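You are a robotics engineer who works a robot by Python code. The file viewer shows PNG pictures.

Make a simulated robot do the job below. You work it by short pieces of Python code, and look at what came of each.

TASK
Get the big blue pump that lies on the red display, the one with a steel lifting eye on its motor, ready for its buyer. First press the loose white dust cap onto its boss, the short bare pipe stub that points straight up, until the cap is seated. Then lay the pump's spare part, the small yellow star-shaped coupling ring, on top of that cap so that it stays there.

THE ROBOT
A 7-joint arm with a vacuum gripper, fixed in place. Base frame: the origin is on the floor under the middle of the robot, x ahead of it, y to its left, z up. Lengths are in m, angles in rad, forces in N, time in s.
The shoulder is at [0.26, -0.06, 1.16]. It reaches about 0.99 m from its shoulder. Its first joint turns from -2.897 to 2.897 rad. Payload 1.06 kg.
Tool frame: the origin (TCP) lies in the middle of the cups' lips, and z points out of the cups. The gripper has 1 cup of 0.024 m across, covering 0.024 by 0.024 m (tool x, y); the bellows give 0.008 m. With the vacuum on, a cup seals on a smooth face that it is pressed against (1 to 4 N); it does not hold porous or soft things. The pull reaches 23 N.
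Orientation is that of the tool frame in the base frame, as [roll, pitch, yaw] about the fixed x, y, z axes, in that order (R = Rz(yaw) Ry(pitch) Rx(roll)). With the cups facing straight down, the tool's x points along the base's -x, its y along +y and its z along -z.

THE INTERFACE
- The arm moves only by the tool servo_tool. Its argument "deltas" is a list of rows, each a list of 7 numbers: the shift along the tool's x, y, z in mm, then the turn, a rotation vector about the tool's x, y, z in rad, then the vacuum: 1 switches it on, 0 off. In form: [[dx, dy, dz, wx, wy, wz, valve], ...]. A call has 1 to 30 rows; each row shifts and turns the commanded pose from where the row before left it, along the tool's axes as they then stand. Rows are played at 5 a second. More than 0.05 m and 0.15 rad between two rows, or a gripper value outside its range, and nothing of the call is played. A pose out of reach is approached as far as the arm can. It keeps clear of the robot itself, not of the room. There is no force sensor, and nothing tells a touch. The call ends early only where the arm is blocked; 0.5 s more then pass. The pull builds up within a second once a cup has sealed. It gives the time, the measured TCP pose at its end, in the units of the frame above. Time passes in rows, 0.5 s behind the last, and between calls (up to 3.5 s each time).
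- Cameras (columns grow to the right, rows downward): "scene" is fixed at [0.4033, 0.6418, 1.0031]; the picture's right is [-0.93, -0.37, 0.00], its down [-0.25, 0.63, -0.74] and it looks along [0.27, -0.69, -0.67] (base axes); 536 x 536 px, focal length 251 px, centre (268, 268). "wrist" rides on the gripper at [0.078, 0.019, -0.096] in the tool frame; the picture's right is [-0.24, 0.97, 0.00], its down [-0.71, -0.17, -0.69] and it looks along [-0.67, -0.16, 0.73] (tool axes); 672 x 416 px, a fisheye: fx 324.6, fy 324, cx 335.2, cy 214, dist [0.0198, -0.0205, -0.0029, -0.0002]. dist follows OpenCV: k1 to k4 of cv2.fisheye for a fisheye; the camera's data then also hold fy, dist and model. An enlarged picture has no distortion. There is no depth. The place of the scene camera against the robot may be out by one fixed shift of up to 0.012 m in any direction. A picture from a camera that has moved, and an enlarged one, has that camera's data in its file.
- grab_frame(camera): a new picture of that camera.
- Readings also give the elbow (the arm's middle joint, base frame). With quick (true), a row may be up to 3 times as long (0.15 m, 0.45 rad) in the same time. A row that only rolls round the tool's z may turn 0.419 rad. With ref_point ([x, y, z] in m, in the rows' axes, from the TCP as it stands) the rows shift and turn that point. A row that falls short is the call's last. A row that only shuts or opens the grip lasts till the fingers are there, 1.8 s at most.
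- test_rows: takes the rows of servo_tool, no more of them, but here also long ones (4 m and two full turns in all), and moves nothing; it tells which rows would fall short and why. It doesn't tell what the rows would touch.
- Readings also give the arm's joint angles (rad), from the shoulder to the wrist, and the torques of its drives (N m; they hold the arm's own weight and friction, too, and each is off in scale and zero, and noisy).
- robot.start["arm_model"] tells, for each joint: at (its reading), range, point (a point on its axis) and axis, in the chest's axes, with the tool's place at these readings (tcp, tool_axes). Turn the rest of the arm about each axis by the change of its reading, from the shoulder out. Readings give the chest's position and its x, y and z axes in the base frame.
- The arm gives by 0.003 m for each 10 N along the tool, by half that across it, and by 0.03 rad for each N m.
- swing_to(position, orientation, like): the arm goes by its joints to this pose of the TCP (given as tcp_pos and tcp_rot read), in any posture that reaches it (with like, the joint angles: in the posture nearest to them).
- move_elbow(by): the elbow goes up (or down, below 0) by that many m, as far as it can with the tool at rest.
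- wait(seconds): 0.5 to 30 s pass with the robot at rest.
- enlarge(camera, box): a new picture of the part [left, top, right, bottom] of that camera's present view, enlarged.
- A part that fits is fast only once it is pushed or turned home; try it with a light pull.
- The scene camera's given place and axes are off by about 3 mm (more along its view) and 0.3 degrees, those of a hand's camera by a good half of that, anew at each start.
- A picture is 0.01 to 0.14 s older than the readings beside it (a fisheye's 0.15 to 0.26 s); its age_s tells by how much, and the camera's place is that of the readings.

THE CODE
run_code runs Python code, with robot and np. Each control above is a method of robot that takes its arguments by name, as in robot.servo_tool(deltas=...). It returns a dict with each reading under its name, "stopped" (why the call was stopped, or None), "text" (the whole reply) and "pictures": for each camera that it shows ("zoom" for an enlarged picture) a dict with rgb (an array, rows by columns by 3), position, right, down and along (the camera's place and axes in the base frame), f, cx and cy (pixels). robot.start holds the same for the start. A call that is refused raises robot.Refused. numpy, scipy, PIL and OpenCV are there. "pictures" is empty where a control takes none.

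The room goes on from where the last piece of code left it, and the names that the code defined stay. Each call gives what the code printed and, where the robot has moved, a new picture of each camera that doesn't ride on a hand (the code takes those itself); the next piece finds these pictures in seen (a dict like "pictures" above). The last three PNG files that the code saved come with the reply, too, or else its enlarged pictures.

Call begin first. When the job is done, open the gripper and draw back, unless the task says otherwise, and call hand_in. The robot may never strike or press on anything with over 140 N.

Request:
begin()

```text
The code runs in /workdir/runs/start0.
t: 0.0
tcp_pos: [0.4931, -0.2132, 0.7153]
tcp_rot: [3.14, -0.001, 3.141]
joint angles: [0.539, 1.222, 0.161, 2.313, 0.382, -0.415, -0.836]
joint torques: [0.12, -27.8, 2.02, 0.86, 0.49, 0.12, -0.12]
elbow: [0.6079, -0.2602, 1.2638]
chest position: [0.2613, -0.0016, 1.1599]
chest axes: [[1.0, 0.0, -0.0011], [0.0, 1.0, 0.0007], [0.0011, -0.0007, 1.0]]
at 0 s; pictures: scene
```

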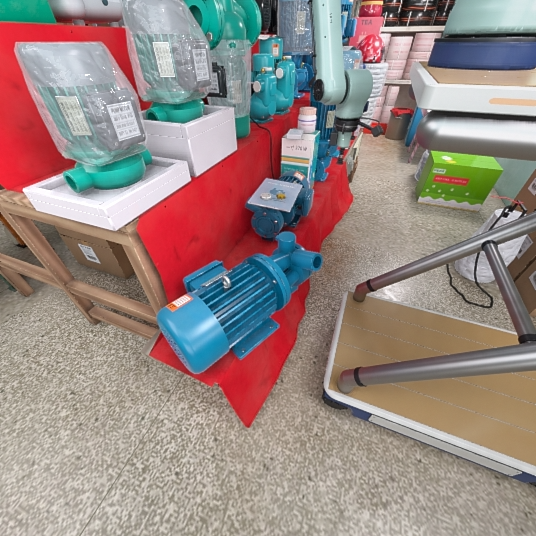

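```python
print(robot.start.keys())
print(robot.start['arm_model'])
from PIL import Image
def save(p,name):
    Image.fromarray(np.asarray(p['rgb']).astype(np.uint8)).save(name)
def info(p):
    return {k:(np.round(v,4).tolist() if hasattr(v,'__len__') and not isinstance(v,str) else v) for k,v in p.items() if k!='rgb'}
r=robot.enlarge(camera='scene',box=[230,160,340,270]); z1=r['pictures']['zoom']; save(z1,'z1.png'); print(info(z1), z1['rgb'].shape)
r=robot.enlarge(camera='scene',box=[140,200,340,400]); z2=r['pictures']['zoom']; save(z2,'z2.png')
r=robot.grab_frame(camera='wrist'); w=r['pictures']['wrist']; save(w,'w.png'); print(info(w)); print(r['text'])
```

```text
dict_keys(['stopped', 'text', 't', 'tcp_pos', 'tcp_rot', 'joint angles', 'joint torques', 'elbow', 'chest position', 'chest axes', 'pictures', 'arm_model'])
{'at': [0.53878, 1.2226, 0.16057, 2.31169, 0.3817, -0.41521, -0.83549], 'range': [[-2.86234, 2.86234], [-1.46608, 2.05949], [-2.56563, 2.56563], [0.03491, 2.56563], [-2.86234, 2.86234], [-2.00713, 2.00713], [-3.00197, 3.00197]], 'point': [[-0.0011, -0.0593, -0.1493], [-0.0013, -0.0592, 0.0007], [0.0987, -0.119, 0.0431], [0.3468, -0.2599, 0.1056], [0.3486, -0.2399, -0.0166], [0.2309, -0.2111, -0.2448], [0.231, -0.2111, -0.3148]], 'axis': [[0.0011, -0.0007, -1.0], [0.5131, 0.8584, 0.0], [0.8064, -0.482, 0.3425], [0.4594, 0.8754, 0.1502], [-0.2697, 0.2986, -0.9155], [0.7416, 0.6708, 0.0003], [0.0009, -0.0005, -1.0]], 'slides': [False, False, False, False, False, False, False], 'tcp': [0.2311, -0.2112, -0.4428], 'tool_axes': [[-1.0, 0.0001, -0.0009], [0.0001, 1.0, -0.0005], [0.0009, -0.0005, -1.0]]}
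{'position': [0.4033, 0.6418, 1.0031], 'right': [-0.9296, -0.3687, 0.0], 'down': [-0.248, 0.6254, -0.7399], 'along': [0.2728, -0.6877, -0.6728], 'f': 1222.4, 'cx': 185.2, 'cy': 526.3, 'age_s': 0.118} (536, 536, 3)
{'position': [0.4136, -0.1944, 0.8112], 'right': [0.2337, 0.9723, 0.0017], 'down': [0.7078, -0.1713, 0.6853], 'along': [0.6667, -0.1589, -0.7282], 'f': 324.6, 'cx': 335.2, 'cy': 214.0, 'fy': 324.0, 'dist': [0.0198, -0.0205, -0.0029, -0.0002], 'model': 'fisheye', 'age_s': 0.181}
taken
at 0 s; pictures: z1.png, z2.png, w.png
```

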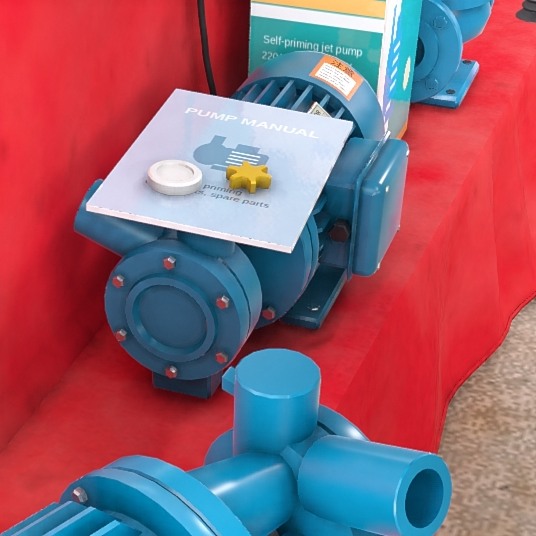

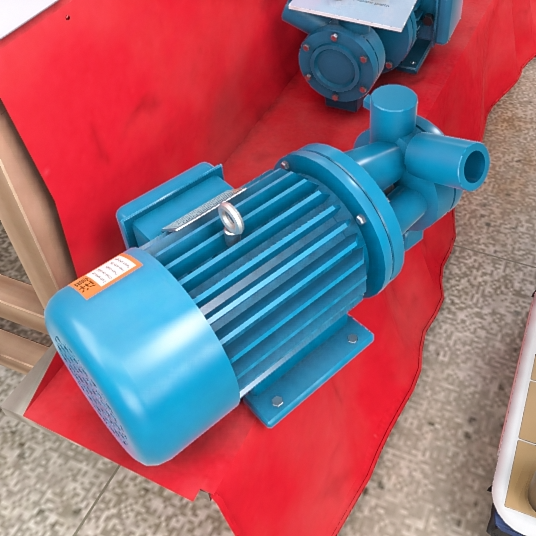

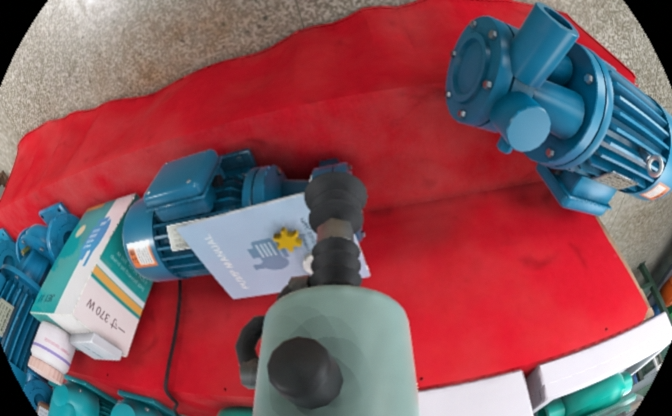

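```python
r=robot.enlarge(camera='scene',box=[245,170,305,230]); z3=r['pictures']['zoom']; save(z3,'z3.png'); print(info(z3))
r=robot.enlarge(camera='wrist',box=[170,170,390,320]); z4=r['pictures']['zoom']; save(z4,'z4.png'); print(info(z4), z4['rgb'].shape)
r=robot.enlarge(camera='wrist',box=[460,60,600,180]); z5=r['pictures']['zoom']; save(z5,'z5.png'); print(info(z5), z5['rgb'].shape)
```

```text
{'position': [0.4033, 0.6418, 1.0031], 'right': [-0.9296, -0.3687, 0.0], 'down': [-0.248, 0.6254, -0.7399], 'along': [0.2728, -0.6877, -0.6728], 'f': 2241.1, 'cx': 205.5, 'cy': 875.5, 'age_s': 0.118}
{'position': [0.4136, -0.1944, 0.8112], 'right': [0.2337, 0.9723, 0.0017], 'down': [0.7078, -0.1713, 0.6853], 'along': [0.6667, -0.1589, -0.7282], 'f': 890.0, 'cx': 514.8, 'cy': 236.9, 'age_s': 0.181} (672, 672, 3)
{'position': [0.4136, -0.1944, 0.8112], 'right': [0.2337, 0.9723, 0.0017], 'down': [0.7078, -0.1713, 0.6853], 'along': [0.6667, -0.1589, -0.7282], 'f': 850.3, 'cx': -344.3, 'cy': 678.8, 'age_s': 0.181} (672, 672, 3)
at 0 s; pictures: z3.png, z4.png, z5.png
```

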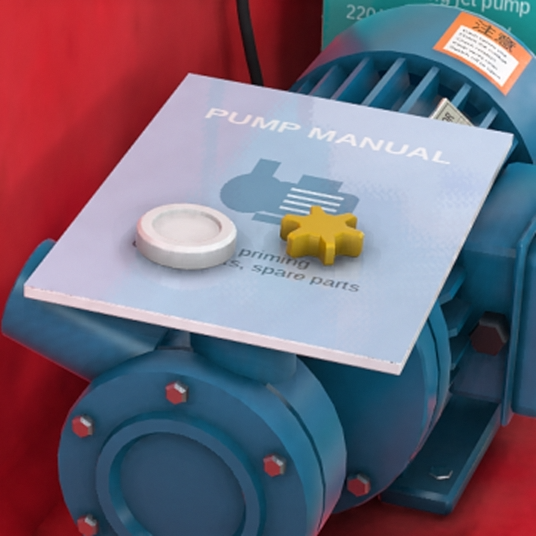

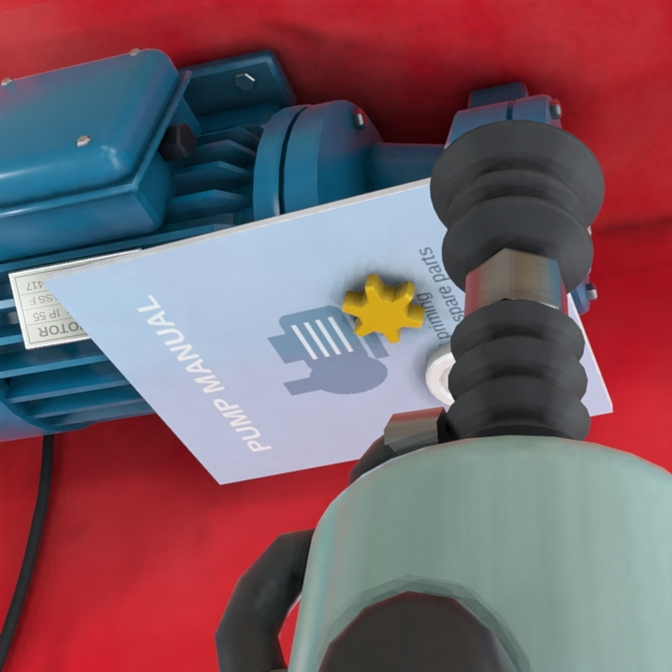

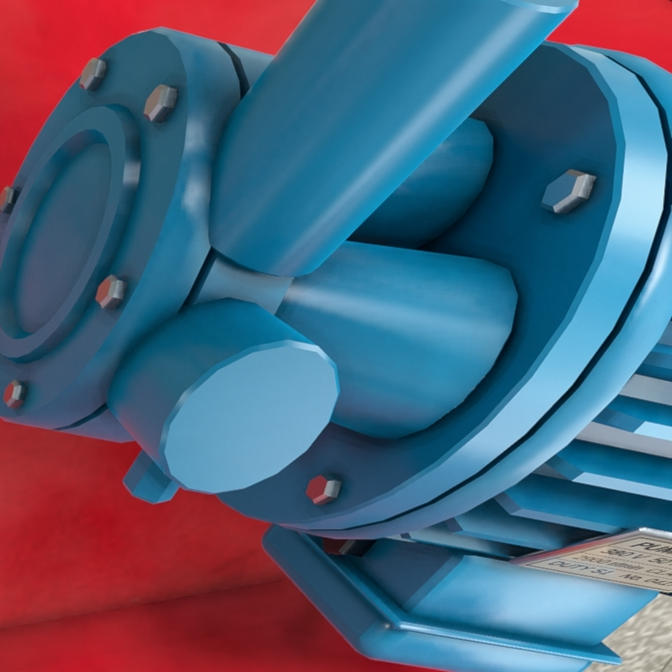

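```python
import cv2
from scipy.spatial.transform import Rotation as Rot
def ray(p,u,v):
    if p.get('model')=='fisheye':
        K=np.array([[p['f'],0,p['cx']],[0,p['fy'],p['cy']],[0,0,1.]])
        x,y=cv2.fisheye.undistortPoints(np.array([[[u,v]]],float),K,np.array(p['dist'],float))[0,0]
    else:
        x=(u-p['cx'])/p['f']; y=(v-p['cy'])/p['f']
    d=np.array(p['right'])*x+np.array(p['down'])*y+np.array(p['along'])
    return np.array(p['position'],float),d/np.linalg.norm(d)
def tri(obs):
    A=np.zeros((3,3));b=np.zeros(3);rs=[ray(*o) for o in obs]
    for o,d in rs:
        M=np.eye(3)-np.outer(d,d);A+=M;b+=M@o
    X=np.linalg.solve(A,b)
    return X,[round(float(np.linalg.norm(np.cross(X-o,d)))*1000,2) for o,d in rs]
def onz(p,u,v,z):
    o,d=ray(p,u,v); return o+d*(z-o[2])/d[2]
def proj(p,X):
    X=np.atleast_2d(X)-np.array(p['position'])
    c=np.stack([X@np.array(p['right']),X@np.array(p['down']),X@np.array(p['along'])],1)
    if p.get('model')=='fisheye':
        K=np.array([[p['f'],0,p['cx']],[0,p['fy'],p['cy']],[0,0,1.]])
        return cv2.fisheye.distortPoints((c[:,:2]/c[:,2:]).reshape(-1,1,2),K,np.array(p['dist'],float))[:,0]
    return np.stack([p['cx']+p['f']*c[:,0]/c[:,2],p['cy']+p['f']*c[:,1]/c[:,2]],1)
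np.set_printoptions(precision=4,suppress=True)
print('ring',tri([(z3,321,224),(z4,383,311)]))
print('c1',tri([(z3,189,73),(z4,220,484)]))
print('c2',tri([(z3,514,134),(z4,45,288)]))
print('c3',tri([(z3,24,287),(z4,612,412)]))
print('boss',tri([(z1,278,372),(z5,251,417)]))
```

```text
ring (array([ 0.733 , -0.3412,  0.4983]), [1.89, 1.89])
c1 (array([ 0.868 , -0.5004,  0.4947]), [4.35, 4.35])
c2 (array([ 0.6836, -0.5128,  0.4845]), [5.14, 5.14])
c3 (array([ 0.8483, -0.2389,  0.4951]), [5.0, 5.0])
boss (array([ 0.5991, -0.0183,  0.523 ]), [2.2, 2.2])
at 0 s; pictures: none, as the robot has not moved
```

```python
S={'pos':np.array(robot.start['tcp_pos']),'R':Rot.from_euler('xyz',robot.start['tcp_rot']).as_matrix(),'valve':0}
def upd(r):
    S['pos']=np.array(r['tcp_pos']);S['R']=Rot.from_euler('xyz',r['tcp_rot']).as_matrix();S['r']=r
    return r
def Rdown(yaw=0.):
    return Rot.from_euler('z',yaw).as_matrix()@np.diag([-1.,1,-1])
def rows_to(pos,R,step=0.03,astep=0.1,valve=None,p0=None,R0=None):
    p0=S['pos'] if p0 is None else p0; R0=S['R'] if R0 is None else R0
    v=S['valve'] if valve is None else valve
    pos=np.array(pos,float)
    rv=Rot.from_matrix(R0.T@R).as_rotvec()
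    n=int(max(1,np.ceil(np.linalg.norm(pos-p0)/step),np.ceil(np.linalg.norm(rv)/astep)))
    rows=[];Rk=R0.copy()
    for k in range(n):
        d=Rk.T@(pos-p0)/n*1000
        rows.append([*map(float,d),*map(float,rv/n),v])
        Rk=Rk@Rot.from_rotvec(rv/n).as_matrix()
    return rows
def show(r):
    print('t',r['t'],'pos',np.array(r['tcp_pos']),'rot',np.array(r['tcp_rot']),'stopped',r['stopped'])
    print('   q',np.array(r['joint angles']),'elbow',r['elbow'],'\n   tau',np.array(r['joint torques']))
def move(pos,R=None,step=0.03,astep=0.1,quiet=False):
    R=S['R'] if R is None else R
    rows=rows_to(pos,R,step,astep)
    for i in range(0,len(rows),30):
        r=upd(robot.servo_tool(deltas=rows[i:i+30]))
        if r['stopped']: print(r['text']);break
    if not quiet: show(r)
    return r
def wrist(name=None):
    p=robot.grab_frame(camera='wrist')['pictures']['wrist']
    if name: save(p,name)
    return p
def zoom(cam,box,name=None):
    p=robot.enlarge(camera=cam,box=[int(round(b)) for b in box])['pictures']['zoom']
    if name: save(p,name)
    return p
def zoom_at(cam,X,half,name=None,p=None):
    if p is None: p=wrist() if cam=='wrist' else robot.start['pictures']['scene']
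    u,v=proj(p,X)[0]
    H,W=p['rgb'].shape[:2]
    u=np.clip(u,half,W-half);v=np.clip(v,half,H-half)
    return zoom(cam,[u-half,v-half,u+half,v+half],name)
rows=rows_to([0.66,-0.40,0.66],Rdown(0))
print(robot.test_rows(deltas=rows)['text'])
r=move([0.66,-0.40,0.66],Rdown(0))
print(r['text'], r['pictures'].keys())
robot.wait(seconds=0.5)
wA=wrist('w.png')
zA=zoom_at('wrist',[0.76,-0.335,0.5],60,'z1.png',wA); print(info(zA))
```

```text
every row is in reach
t 3.0 pos [ 0.6594 -0.3977  0.6614] rot [ 3.14  -0.001  3.141] stopped None
   q [ 0.541  1.354 -0.044  1.573  0.201  0.22  -0.745] elbow [0.6129, -0.2763, 1.2107] 
   tau [ -0.16 -36.37   0.1   -4.3    0.01   0.1    0.07]
t: 3.0
tcp_pos: [0.6594, -0.3977, 0.6614]
tcp_rot: [3.14, -0.001, 3.141]
joint angles: [0.541, 1.354, -0.044, 1.573, 0.201, 0.22, -0.745]
joint torques: [-0.16, -36.37, 0.1, -4.3, 0.01, 0.1, 0.07]
elbow: [0.6129, -0.2763, 1.2107]
joints allow a turn about the tool's z of: [4.363, -3.665]
chest position: [0.2614, -0.0019, 1.1599]
chest axes: [[1.0, 0.0, -0.0012], [0.0, 1.0, 0.0009], [0.0012, -0.0009, 1.0]] dict_keys([])
{'position': [0.5811, -0.3791, 0.7565], 'right': [0.2351, 0.972, 0.0005], 'down': [0.71, -0.1721, 0.6828], 'along': [0.6637, -0.1602, -0.7306], 'f': 1571.7, 'cx': -139.9, 'cy': 652.9, 'age_s': 0.179}
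at 3 s; pictures: scene, w.png, z1.png
```

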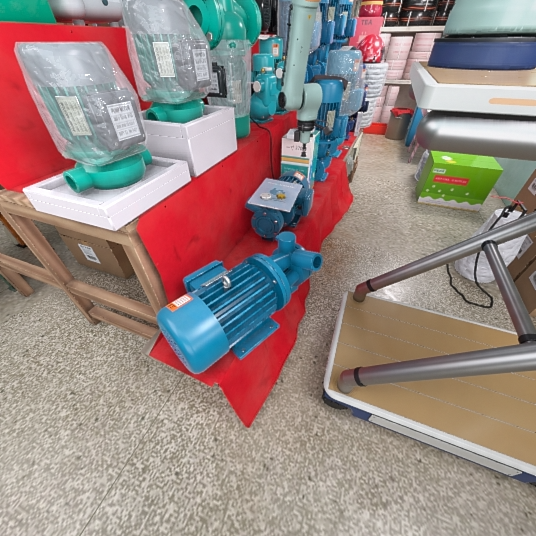

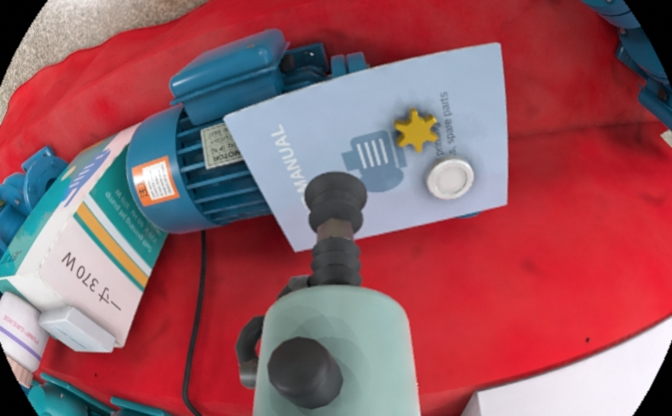

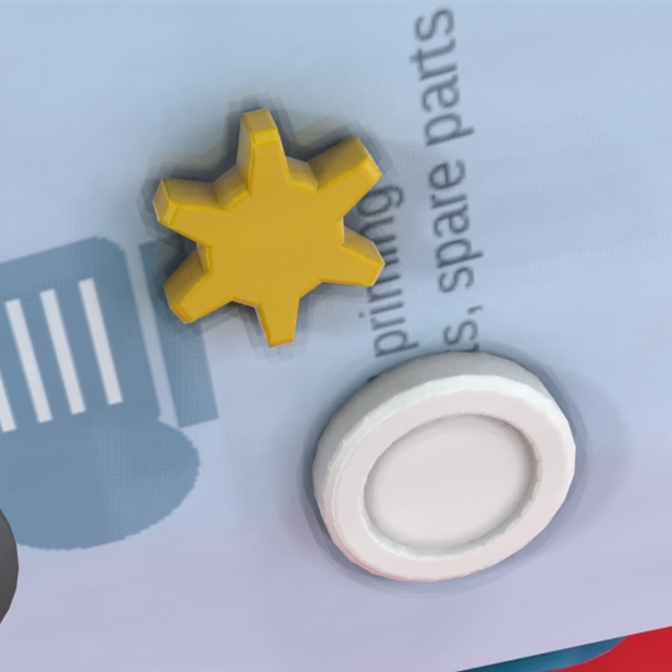

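```python
views=[]
def view(X,half=70,name=None):
    r=upd(robot.wait(seconds=0.5))
    p=wrist()
    z=zoom_at('wrist',X,half,name,p)
    v={'w':p,'z':z,'pos':S['pos'].copy(),'R':S['R'].copy()}
    views.append(v); print(len(views)-1,'view at',S['pos'],np.array(r['tcp_rot']))
    return v
C=np.array([0.755,-0.33,0.50])
view(C)
def look_pose(X,yaw,h,side,back):
    # TCP so that X lies h below, 'side' to picture right, 'back' further along tool -x
    R=Rdown(yaw)
    return np.array(X)+R@np.array([back,-side,-h]),R
for i,(yaw,h,side,back) in enumerate([(0,0.09,0.06,0.0),(1.2,0.09,0.06,0.0),(-1.2,0.09,-0.07,0.0)]):
    p,R=look_pose(C,yaw,h,side,back)
    print(p, robot.test_rows(deltas=rows_to(p,R,astep=0.14))['text'])
    move(p,R,astep=0.14)
    view(C,85,f'z{i+1}.png')
```

```text
0 view at [ 0.6594 -0.3976  0.6614] [ 3.14  -0.001  3.141]
[ 0.755 -0.39   0.59 ] every row is in reach
t 5.8 pos [ 0.7546 -0.3906  0.5898] rot [ 3.14  -0.001  3.141] stopped None
   q [ 0.442  1.6   -0.058  1.126  0.143  0.421 -0.571] elbow [0.6331, -0.2402, 1.1098] 
   tau [ -0.46 -37.7   -0.05  -5.73  -0.11   0.16   0.02]
1 view at [ 0.7547 -0.3906  0.5898] [ 3.14  -0.001  3.141]
[ 0.8109 -0.3517  0.59  ] every row is in reach
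t 8.5 pos [ 0.8118 -0.3526  0.5911] rot [ 3.141 -0.001 -1.942] stopped None
   q [ 0.45   1.621  0.124  1.07  -0.288  0.464 -1.398] elbow [0.6307, -0.2375, 1.0978] 
   tau [  0.25 -38.58   1.45  -6.15  -0.01   0.01  -0.01]
2 view at [ 0.8116 -0.3526  0.5911] [-3.142 -0.001 -1.946]
[ 0.8202 -0.3046  0.59  ] every row is in reach
t 13.0 pos [ 0.8203 -0.3048  0.587 ] rot [-3.139 -0.001  1.946] stopped None
   q [ 0.171  1.672 -0.262  0.967  0.504  0.559  0.613] elbow [0.6614, -0.1406, 1.0806] 
   tau [ -0.31 -38.23  -3.08  -6.    -0.22   0.1   -0.13]
3 view at [ 0.8202 -0.3048  0.5869] [-3.139 -0.001  1.948]
at 14 s; pictures: scene, z1.png, z2.png, z3.png
```

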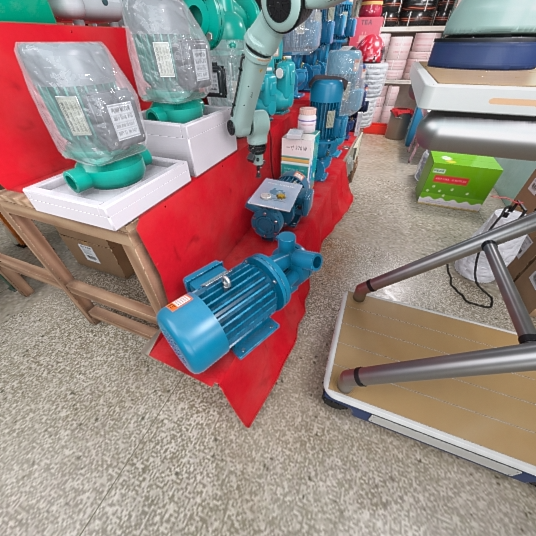

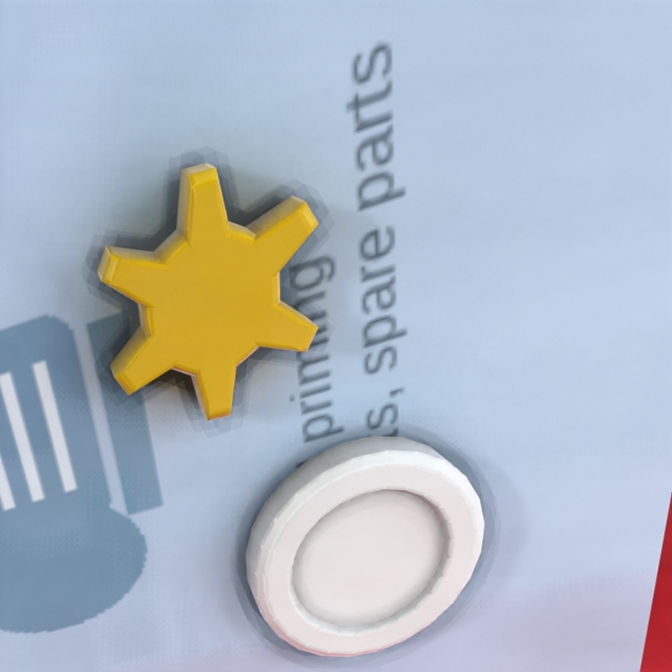

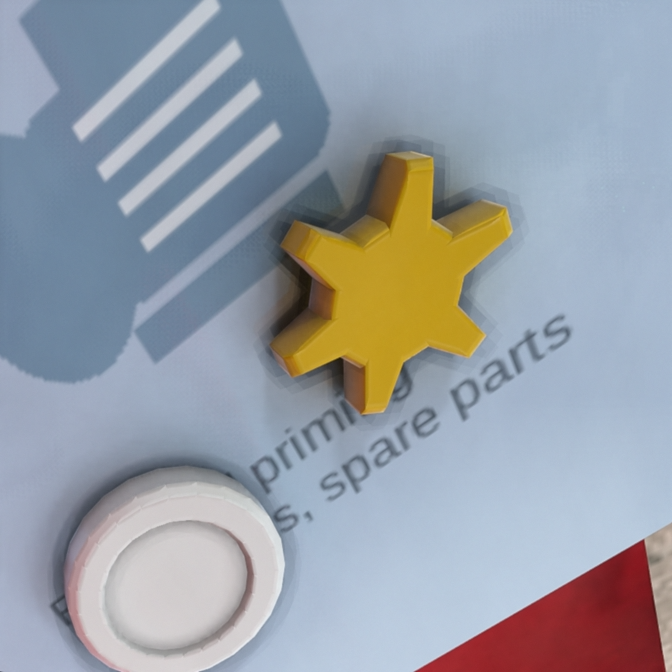

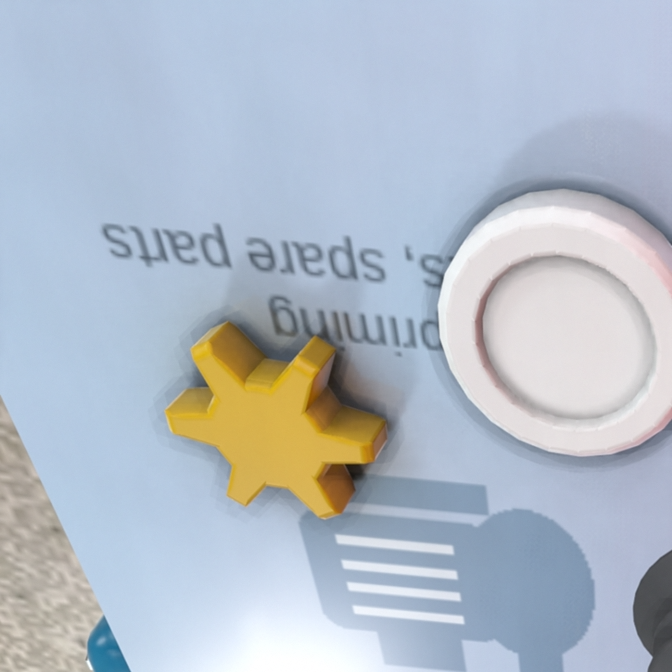

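```python
def ortho(p,c,z,half=0.07,res=0.0002):
    n=int(2*half/res)
    g=(np.arange(n)-n/2+0.5)*res
    # image: up=+x, left=+y
    X=c[0]-g[:,None]+0*g[None,:];Y=c[1]-g[None,:]+0*g[:,None]
    P=np.stack([X.ravel(),Y.ravel(),np.full(n*n,z)],1)
    uv=proj(p,P).reshape(n,n,2).astype(np.float32)
    return cv2.remap(np.asarray(p['rgb']).astype(np.uint8),uv[...,0]-0.5,uv[...,1]-0.5,cv2.INTER_CUBIC)
def o2w(c,z,u,v,half=0.07,res=0.0002):
    n=int(2*half/res)
    return np.array([c[0]-(v-n/2+0.5)*res,c[1]-(u-n/2+0.5)*res,z])
O=[ortho(v['z'],C,0.49) for v in views]
Image.fromarray(np.vstack([np.hstack(O[:2]),np.hstack(O[2:])])).save('o.png')
for v in views:
    p=v['z'];R=v['R']
    print(R.T@(np.array(p['position'])-v['pos']),R.T@np.array(p['along']),R.T@np.array(p['right']))
```

```text
[ 0.0784  0.0186 -0.095 ] [-0.6645 -0.161   0.7298] [-0.2345  0.9721  0.0008]
[ 0.0792  0.0183 -0.0955] [-0.6646 -0.1615  0.7295] [-0.2351  0.9719  0.0008]
[ 0.0789  0.02   -0.0937] [-0.6644 -0.1605  0.7299] [-0.2357  0.9719 -0.0007]
[ 0.079   0.0188 -0.0977] [-0.6663 -0.1619  0.7279] [-0.2355  0.9719  0.0004]
at 14 s; pictures: o.png
```

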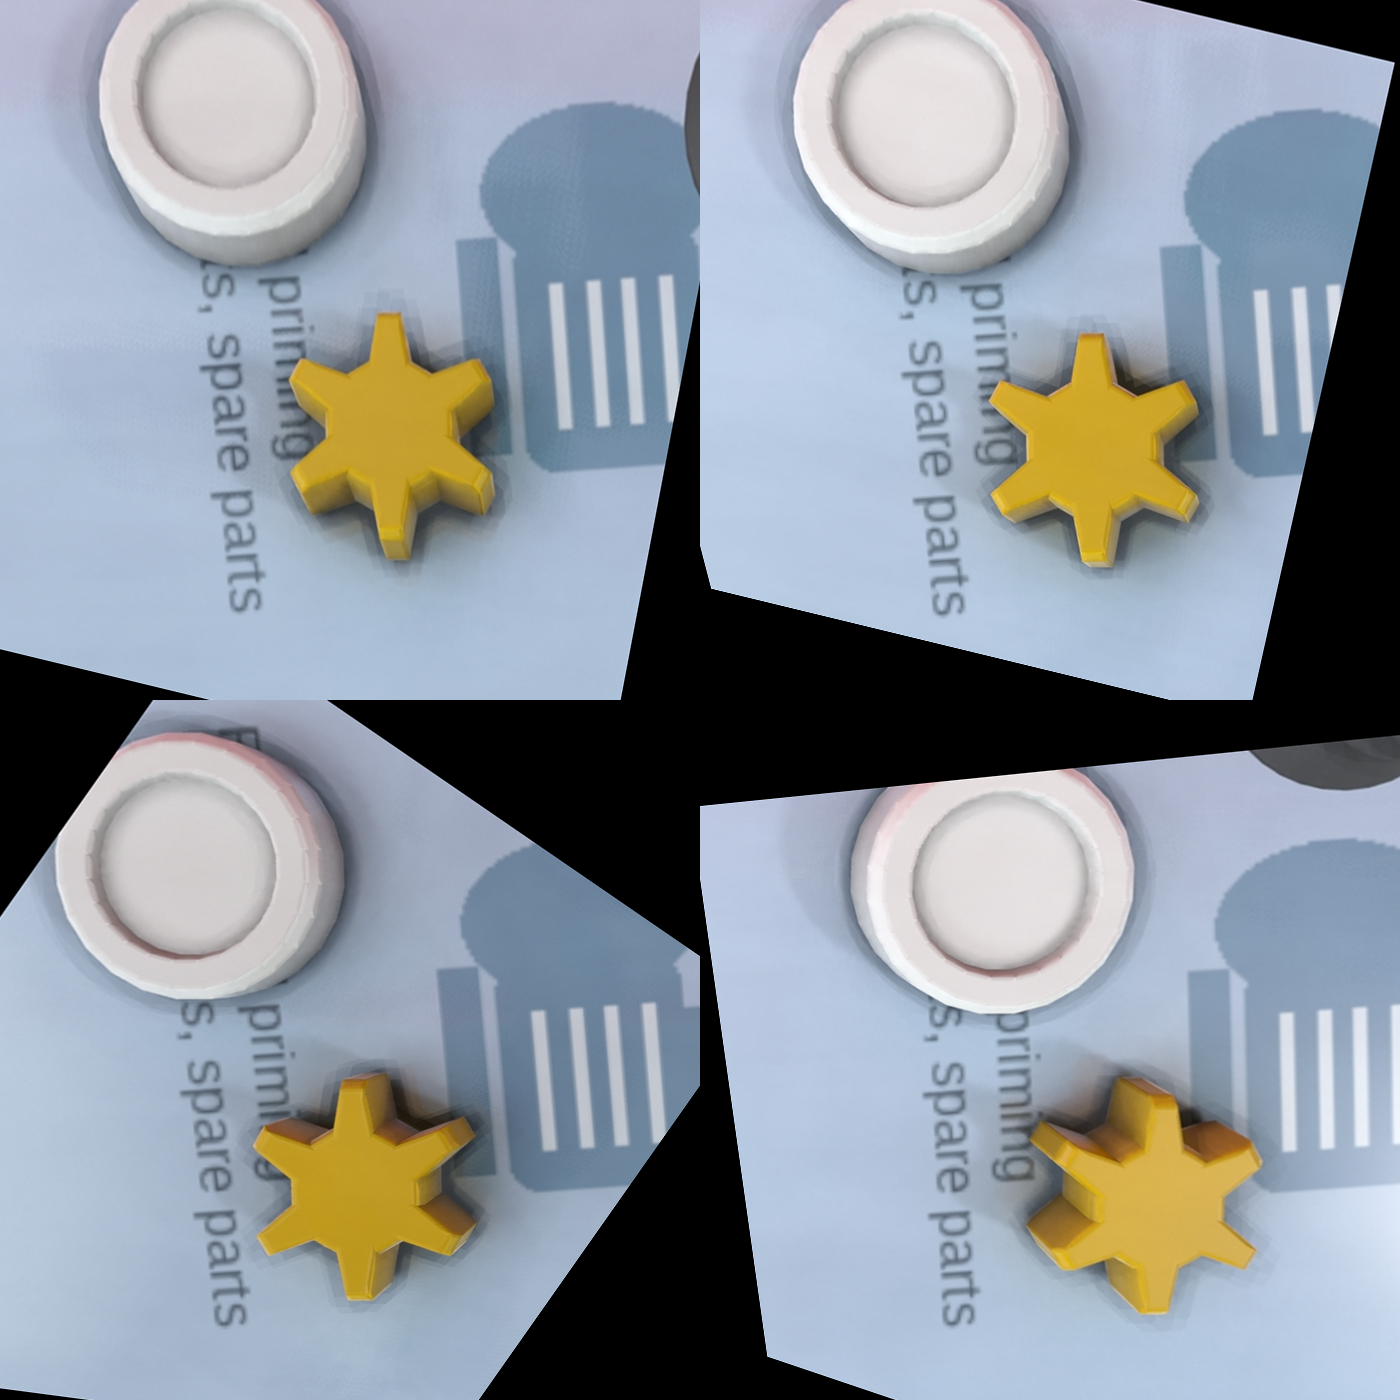

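```python
from scipy.optimize import least_squares
G=[cv2.cvtColor(o,cv2.COLOR_RGB2GRAY).astype(np.float32) for o in O]
pts0=[(245,595),(240,545),(233,450),(228,385),(222,345),(562,425),(557,288),(595,285),(602,422),(470,245),(500,150),(545,465),(282,300),(215,300)]
tracks=[]
for (u,v) in pts0:
    h=22
    T=G[0][v-h:v+h+1,u-h:u+h+1]
    tr={0:(u,v)}
    for k in range(1,4):
        s=50
        x0=max(u-h-s,0);y0=max(v-h-s,0)
        I=G[k][y0:v+h+s+1,x0:u+h+s+1]
        m=cv2.matchTemplate(I,T,cv2.TM_CCOEFF_NORMED)
        # prior shifts
        pr={1:(3,6),2:(-15,22),3:(25,25)}[k]
        yy,xx=np.mgrid[:m.shape[0],:m.shape[1]]
        mm=np.where(np.hypot(xx+x0+h-u-pr[0],yy+y0+h-v-pr[1])<14,m,-1)
        j,i=np.unravel_index(mm.argmax(),m.shape)
        if m[j,i]>0.85:
            dx=0.5*(m[j,i-1]-m[j,i+1])/(m[j,i-1]-2*m[j,i]+m[j,i+1]);dy=0.5*(m[j-1,i]-m[j+1,i])/(m[j-1,i]-2*m[j,i]+m[j+1,i])
            tr[k]=(x0+h+i+dx,y0+h+j+dy)
    print((u,v),{k:np.round(np.array(t)-[u,v],1).tolist() for k,t in tr.items()})
    tracks.append({k:proj(views[k]['z'],o2w(C,0.49,*t))[0] for k,t in tr.items()})
for t in tracks:
    if len(t)>2: print(tri([(views[k]['z'],*uv) for k,uv in t.items()]))
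```

```text
(245, 595) {0: [0, 0], 1: [2.9, 3.9], 2: [-15.2, 15.3]}
(240, 545) {0: [0, 0], 1: [2.8, 4.5], 2: [-16.2, 17.3], 3: [15.8, 17.4]}
(233, 450) {0: [0, 0], 1: [2.3, 5.8], 2: [-17.7, 21.7], 3: [19.6, 22.8]}
(228, 385) {0: [0, 0], 1: [2.2, 6.3], 2: [-18.7, 24.4], 3: [22.6, 26.1]}
(222, 345) {0: [0, 0], 1: [1.9, 6.6], 2: [-19.5, 25.3], 3: [24.5, 27.1]}
(562, 425) {0: [0, 0], 1: [4.6, 5.8], 2: [-16.1, 21.6], 3: [24.3, 22.4]}
(557, 288) {0: [0, 0], 1: [4.9, 6.9], 2: [-17.4, 27.6], 3: [30.3, 29.4]}
(595, 285) {0: [0, 0], 1: [5.3, 6.8], 2: [-17.2, 27.5], 3: [30.8, 29.4]}
(602, 422) {0: [0, 0], 2: [-15.8, 21.6], 3: [24.9, 22.3]}
(470, 245) {0: [0, 0], 1: [3.9, 7.2], 2: [-19.1, 29.4], 3: [31.3, 31.5]}
(500, 150) {0: [0, 0], 1: [3.9, 7.7], 2: [-19.7, 32.4], 3: [38.6, 38.8]}
(545, 465) {0: [0, 0], 1: [4.4, 5.2], 2: [-15.5, 19.9], 3: [26.1, 23.0]}
(282, 300) {0: [0, 0], 1: [2.4, 6.9], 2: [-19.8, 27.4]}
(215, 300) {0: [0, 0], 1: [1.6, 6.8], 2: [-20.7, 27.5], 3: [26.9, 30.3]}
(array([ 0.7042, -0.3102,  0.4948]), [0.55, 1.0, 1.21])
(array([ 0.714 , -0.3092,  0.4947]), [0.48, 0.96, 1.4, 0.6])
(array([ 0.732 , -0.3081,  0.4958]), [0.42, 0.96, 1.35, 0.62])
(array([ 0.7442, -0.3074,  0.4966]), [0.4, 0.96, 1.34, 0.66])
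(array([ 0.7518, -0.3063,  0.497 ]), [0.42, 0.93, 1.36, 0.74])
(array([ 0.7368, -0.3724,  0.4962]), [0.58, 0.99, 1.57, 0.89])
(array([ 0.7624, -0.3715,  0.4977]), [0.47, 1.0, 1.51, 0.89])
(array([ 0.763 , -0.3788,  0.4977]), [0.5, 1.01, 1.54, 0.91])
(array([ 0.7375, -0.3798,  0.4963]), [0.91, 1.21, 1.03])
(array([ 0.7703, -0.3546,  0.4982]), [0.45, 1.0, 1.51, 0.9])
(array([ 0.7875, -0.3606,  0.4998]), [0.44, 0.89, 1.28, 0.69])
(array([ 0.7292, -0.3692,  0.4962]), [0.72, 0.88, 1.47, 0.82])
(array([ 0.7594, -0.3186,  0.499 ]), [0.55, 0.95, 1.05])
(array([ 0.7601, -0.3052,  0.4977]), [0.42, 0.95, 1.35, 0.73])
at 14 s; pictures: none, as the robot has not moved
```

```python
def corr(p,x):
    # x: rotvec (cam axes), shift (cam axes)
    M=np.stack([p['right'],p['down'],p['along']],1).astype(float)
    U,_,Vt=np.linalg.svd(M);M=U@Vt
    M2=M@Rot.from_rotvec(x[:3]).as_matrix()
    q=dict(p);q['right'],q['down'],q['along']=M2.T;q['position']=np.array(p['position'])+M@x[3:6]
    return q
good=[t for i,t in enumerate(tracks) if i not in (10,11)]
def res(x):
    out=[]
    cams=[corr(v['z'],x) for v in views]
    for t in good:
        X,_=tri([(cams[k],*uv) for k,uv in t.items()])
        for k,uv in t.items():
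            out+=list((proj(cams[k],X)[0]-uv)/1.5)
    out+=list(x[:3]/0.003)+list(x[3:6]/0.002)
    return np.array(out)
s=least_squares(res,np.zeros(6),x_scale=0.001,diff_step=None);HX=s.x
print(HX,np.sqrt(np.mean(res(np.zeros(6))[:-6]**2))*1.5,np.sqrt(np.mean(s.fun[:-6]**2))*1.5)
cams=[corr(v['z'],HX) for v in views]
P=np.array([tri([(cams[k],*uv) for k,uv in t.items()])[0] for t in good]);print(P)
A=np.c_[P[:,0]-0.755,P[:,1]+0.33,np.ones(len(P))];pl=np.linalg.lstsq(A,P[:,2],rcond=None)[0];print(pl,(A@pl-P[:,2])*1000)
zc=zoom('wrist',[285,160,385,260],'z1.png');print(info(zc))
Rt=S['R'];
print(proj(zc,np.array(zc['position'])-Rt@np.array([0.078,0.019,-0.096])))
```

```text
[ 0.0023 -0.0043 -0.0071  0.0006 -0.0021 -0.0019] 3.6398567706423464 0.7389903430444594
[[ 0.7017 -0.3098  0.4895]
 [ 0.7112 -0.3088  0.4901]
 [ 0.7295 -0.3077  0.491 ]
 [ 0.742  -0.3069  0.4917]
 [ 0.7498 -0.3058  0.492 ]
 [ 0.7347 -0.3732  0.4917]
 [ 0.7608 -0.3722  0.4931]
 [ 0.7615 -0.3797  0.4931]
 [ 0.7354 -0.3811  0.4918]
 [ 0.7689 -0.355   0.4934]
 [ 0.7582 -0.3179  0.493 ]
 [ 0.7582 -0.3045  0.4927]]
[ 0.0558 -0.0049  0.4926] [ 0.0524 -0.0217  0.0152  0.0354  0.1391 -0.0444  0.0602  0.0687 -0.087
  0.0664 -0.2517 -0.0324]
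{'position': [0.8088, -0.2244, 0.6846], 'right': [0.9903, 0.139, -0.0032], 'down': [0.1033, -0.7209, 0.6854], 'along': [0.0929, -0.6791, -0.7281], 'f': 2145.7, 'cx': 337.3, 'cy': 363.1, 'age_s': 0.184}
[[336.4044 236.3623]]
at 14 s; pictures: z1.png
```

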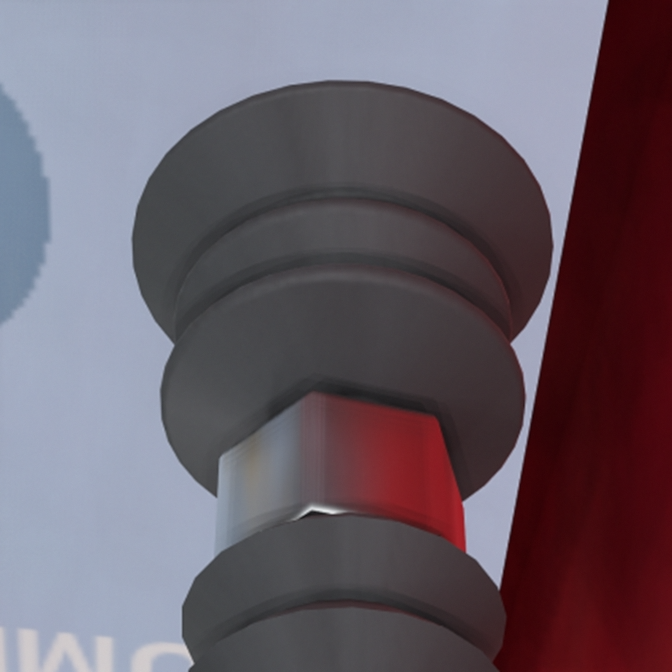

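```python
from scipy.ndimage import map_coordinates, gaussian_filter
def gray(p): return cv2.cvtColor(np.asarray(p['rgb']).astype(np.uint8),cv2.COLOR_RGB2GRAY).astype(float)
def radial_edges(img,c,angs,r0,r1,sign):
    pts=[]
    for a in angs:
        rr=np.arange(r0,r1,0.25);d=np.array([np.cos(a),np.sin(a)])
        val=map_coordinates(img,[c[1]+rr*d[1],c[0]+rr*d[0]],order=1)
        g=np.gradient(gaussian_filter(val,3))*sign
        pts.append(np.array(c)+rr[g.argmax()]*d+0.5)
    return np.array(pts)
cupE=radial_edges(gray(zc),(342,243),np.radians(np.arange(170,290,4)),150,225,1)
cupE=np.vstack([cupE,radial_edges(gray(zc),(342,243),np.radians(np.arange(290,352,4)),160,225,1)])
# reported mount
Ms=[v['R'].T@np.stack([v['z']['right'],v['z']['down'],v['z']['along']],1) for v in views]
Mrep=Rot.from_matrix(np.array(Ms)).mean().as_matrix()
trep=np.array([0.078,0.019,-0.096])
def toolcam(p):
    q=dict(p);q['right'],q['down'],q['along']=Mrep.T;q['position']=trep.copy();return q
def cupres(x,dt):
    q=toolcam(zc);q['position']=q['position']+dt;q=corr(q,x)
    P=np.array([onz(q,u,v,0.0) for u,v in cupE])
    return (np.hypot(P[:,0],P[:,1])-0.012)
def res2(y):
    return np.r_[res(y[:6]),cupres(y[:6],y[6:9])/0.0002,y[6:9]/0.0003]
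s=least_squares(res2,np.r_[HX,0,0,0],x_scale=0.001);print(s.x, np.std(cupres(s.x[:6],s.x[6:]))*1000, np.sqrt(np.mean(res(s.x[:6])[:-6]**2))*1.5)
print(cupres(HX,np.zeros(3))*1000)
HX=s.x[:6];trep2=trep+s.x[6:]
cams=[corr(v['z'],HX) for v in views]
P=np.array([tri([(cams[k],*uv) for k,uv in t.items()])[0] for t in good])
A=np.c_[P[:,0]-0.755,P[:,1]+0.33,np.ones(len(P))];pl=np.linalg.lstsq(A,P[:,2],rcond=None)[0];print(pl,(A@pl-P[:,2])*1000)
def toolpose(p):
    M=np.stack([p['right'],p['down'],p['along']],1).astype(float)
    U,_,Vt=np.linalg.svd(M);M=U@Vt
    R=M@Mrep.T
    return np.array(p['position'])-R@trep2,R
for v in views: 
    t,R=toolpose(v['z']);print(t,Rot.from_matrix(R).as_euler('xyz'),v['pos'])
```

```text
[ 0.0038 -0.0029 -0.0055  0.0002 -0.0008 -0.0024 -0.0013 -0.0004 -0.    ] 0.14860393717273895 0.8970699806863469
[-0.2523 -0.0174  0.1288  0.3293  0.5098  0.7354  0.9032  1.1177  1.2611
  1.438   1.5723  1.7002  1.8465  1.9193  2.0481  2.1265  2.1975  2.3068
  2.3443  2.3875  2.469   2.492   2.5046  2.5564  2.6315  2.614   2.6197
  2.6487  2.6348  2.6276  2.6594  2.6486  2.612   2.5979  2.5746  2.5118
  2.4879  2.4125  2.3339  2.2834  2.1482  2.0486  1.9178  1.7757  1.6145
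  1.4402]
[ 0.0561 -0.0024  0.4941] [ 0.0038  0.0046  0.0296  0.0419  0.1411 -0.0337  0.0497  0.0587 -0.0663
  0.0487 -0.2436 -0.0346]
[ 0.6576 -0.3976  0.6603] [ 3.1403 -0.0018 -3.1414] [ 0.6594 -0.3976  0.6614]
[ 0.7521 -0.3909  0.5892] [ 3.1404 -0.0014  3.1411] [ 0.7547 -0.3906  0.5898]
[ 0.8093 -0.3542  0.5887] [ 3.1399 -0.0017 -1.9465] [ 0.8116 -0.3526  0.5911]
[ 0.8195 -0.3027  0.5887] [-3.1384  0.0009  1.9477] [ 0.8202 -0.3048  0.5869]
at 14 s; pictures: none, as the robot has not moved
```

```python
CMD={'pos':toolpose(views[3]['z'])[0],'R':toolpose(views[3]['z'])[1]}
def sync():
    p=wrist();t,R=toolpose(p);S['pos']=t;S['R']=R;return p
trep2=np.array([0.0784,0.0188,-0.096])
sync()
C=np.array([0.765,-0.325,0.495])
# tilted views: camera looks more steeply / more flatly
R1=Rdown(0)@Rot.from_rotvec([0,0.45,0]).as_matrix()
R2=Rdown(0)@Rot.from_rotvec([0,-0.40,0]).as_matrix()
move([0.78,-0.36,0.62],Rdown(0),astep=0.14)
for i,R in enumerate([R1,R2]):
    p=C+R@np.array([-0.02,-0.07,-0.08])
    print(p,R[:,2],robot.test_rows(deltas=rows_to(p,R,astep=0.14))['text'])
```

```text
t 15.7 pos [ 0.7792 -0.3614  0.6213] rot [-3.139  0.004  3.138] stopped None
   q [ 0.375  1.527 -0.059  1.192  0.141  0.419 -0.504] elbow [0.6446, -0.2116, 1.1373] 
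   tau [ -0.92 -37.75  -1.03  -6.34  -0.04   0.05   0.13]
[ 0.8178 -0.395   0.5583] [-0.435   0.     -0.9004] would fall short: row 3, 4 (row 3: the arm is stretched; short by 0.005 m and 0.035 rad; no clear posture reaches the last pose from here)
[ 0.7523 -0.395   0.5765] [ 0.3894  0.     -0.9211] every row is in reach
at 16 s; pictures: scene
```

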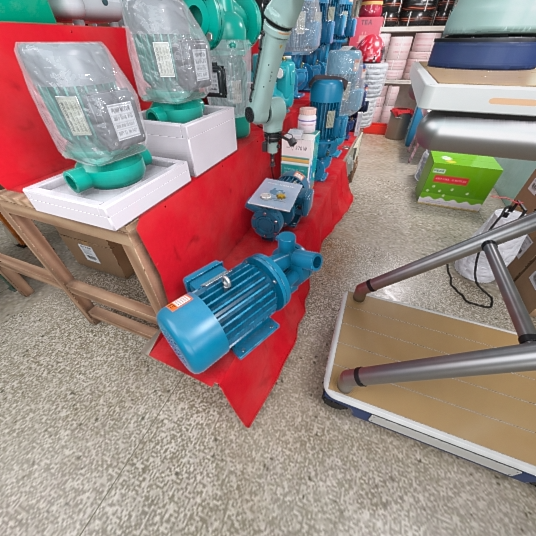

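```python
sync()
R2=Rdown(0)@Rot.from_rotvec([0,-0.50,0]).as_matrix()
R3=Rdown(-1.4)@Rot.from_rotvec([0.45,0,0]).as_matrix()
for i,(R,off) in enumerate([(R2,[-0.02,-0.06,-0.08]),(R3,[-0.01,0.06,-0.09])]):
    p=C+R@np.array(off)
    tt=robot.test_rows(deltas=rows_to(p,R,astep=0.14))['text']
    print(p,R[:,2],tt)
    if tt.startswith('every') and p[2]>0.54:
        move(p,R,astep=0.14); view(C,90,f'z{i+1}.png'); sync()
```

```text
[ 0.7442 -0.385   0.5748] [ 0.4794  0.     -0.8776] every row is in reach
t 17.4 pos [ 0.7434 -0.384   0.5747] rot [-3.141  0.503  3.136] stopped None
   q [ 0.876  1.609  0.4    1.412 -0.021 -0.194 -0.932] elbow [0.5357, -0.3668, 1.1072] 
   tau [ -0.4  -34.88   5.69  -3.83   0.11  -0.01   0.03]
4 view at [ 0.7434 -0.3838  0.5746] [-3.141  0.503  3.136]
[ 0.8585 -0.319   0.5499] [-0.4286 -0.0739 -0.9004] would fall short: row 10, 11, 12 (row 10: joint 2 at its end (1 is at the shoulder); short by 0.005 m and 0.052 rad; no clear posture reaches the last pose from here)
at 18 s; pictures: scene, z1.png
```

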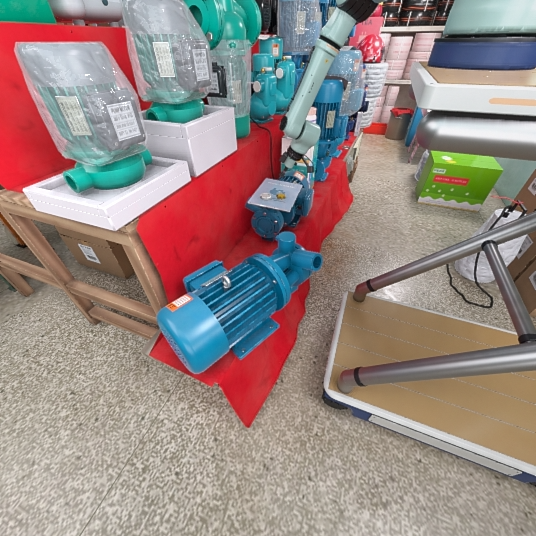

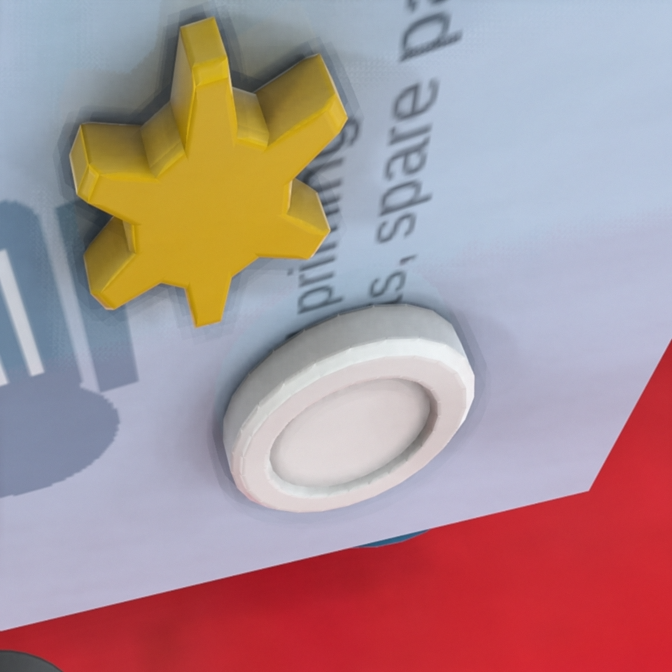

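```python
R3=Rdown(-1.4)@Rot.from_rotvec([-0.45,0,0]).as_matrix()
p=C+R3@np.array([-0.01,0.055,-0.115])
tt=robot.test_rows(deltas=rows_to(p,R3,astep=0.14))['text'];print(p,R3[:,2],tt)
if tt.startswith('every') and p[2]>0.55:
    move(p,R3,astep=0.14); view(C,90,'z1.png'); sync()
C0=np.array([0.755,-0.33,0.5])
def plane_pt(x,y,h=0): return np.array([x,y,pl[0]*(x-0.755)+pl[1]*(y+0.33)+pl[2]+h])
def orthoT(p,c,n,half=0.07,res=0.0002):
    n=np.array(n)/np.linalg.norm(n);ex=np.array([1,0,0])-n*n[0];ex/=np.linalg.norm(ex);ey=np.cross(n,ex)
    N=int(round(2*half/res));g=(np.arange(N)-N/2+0.5)*res
    P=np.array(c)-g[:,None,None]*ex-g[None,:,None]*ey
    uv=proj(p,P.reshape(-1,3)).reshape(N,N,2).astype(np.float32)
    img=cv2.remap(np.asarray(p['rgb']).astype(np.uint8),uv[...,0]-0.5,uv[...,1]-0.5,cv2.INTER_CUBIC)
    f=lambda u,v:np.array(c)-(v-N/2+0.5)*res*ex-(u-N/2+0.5)*res*ey
    return img,f
nM=np.array([-pl[0],-pl[1],1]);nM/=np.linalg.norm(nM)
OO=[orthoT(corr(v['z'],HX),plane_pt(0.755,-0.33),nM) for v in views]
G=[cv2.cvtColor(o[0],cv2.COLOR_RGB2GRAY).astype(np.float32) for o in OO]
im=[cv2.resize(o[0],(467,467),interpolation=cv2.INTER_AREA) for o in OO]
while len(im)<6: im.append(im[0]*0)
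Image.fromarray(np.vstack([np.hstack(im[:3]),np.hstack(im[3:6])])).save('o.png')
```

```text
[ 0.7662 -0.3349  0.6225] [ 0.4286  0.0739 -0.9004] every row is in reach
t 20.6 pos [ 0.7679 -0.3346  0.6229] rot [2.692 0.005 1.741] stopped None
   q [ 0.792  1.499  0.37   1.384  0.749 -0.002 -0.162] elbow [0.5626, -0.3459, 1.1524] 
   tau [ -0.24 -35.37   5.85  -5.05   0.12   0.11  -0.1 ]
5 view at [ 0.7675 -0.3346  0.6234] [2.692 0.005 1.743]
at 21 s; pictures: scene, z1.png, o.png
```

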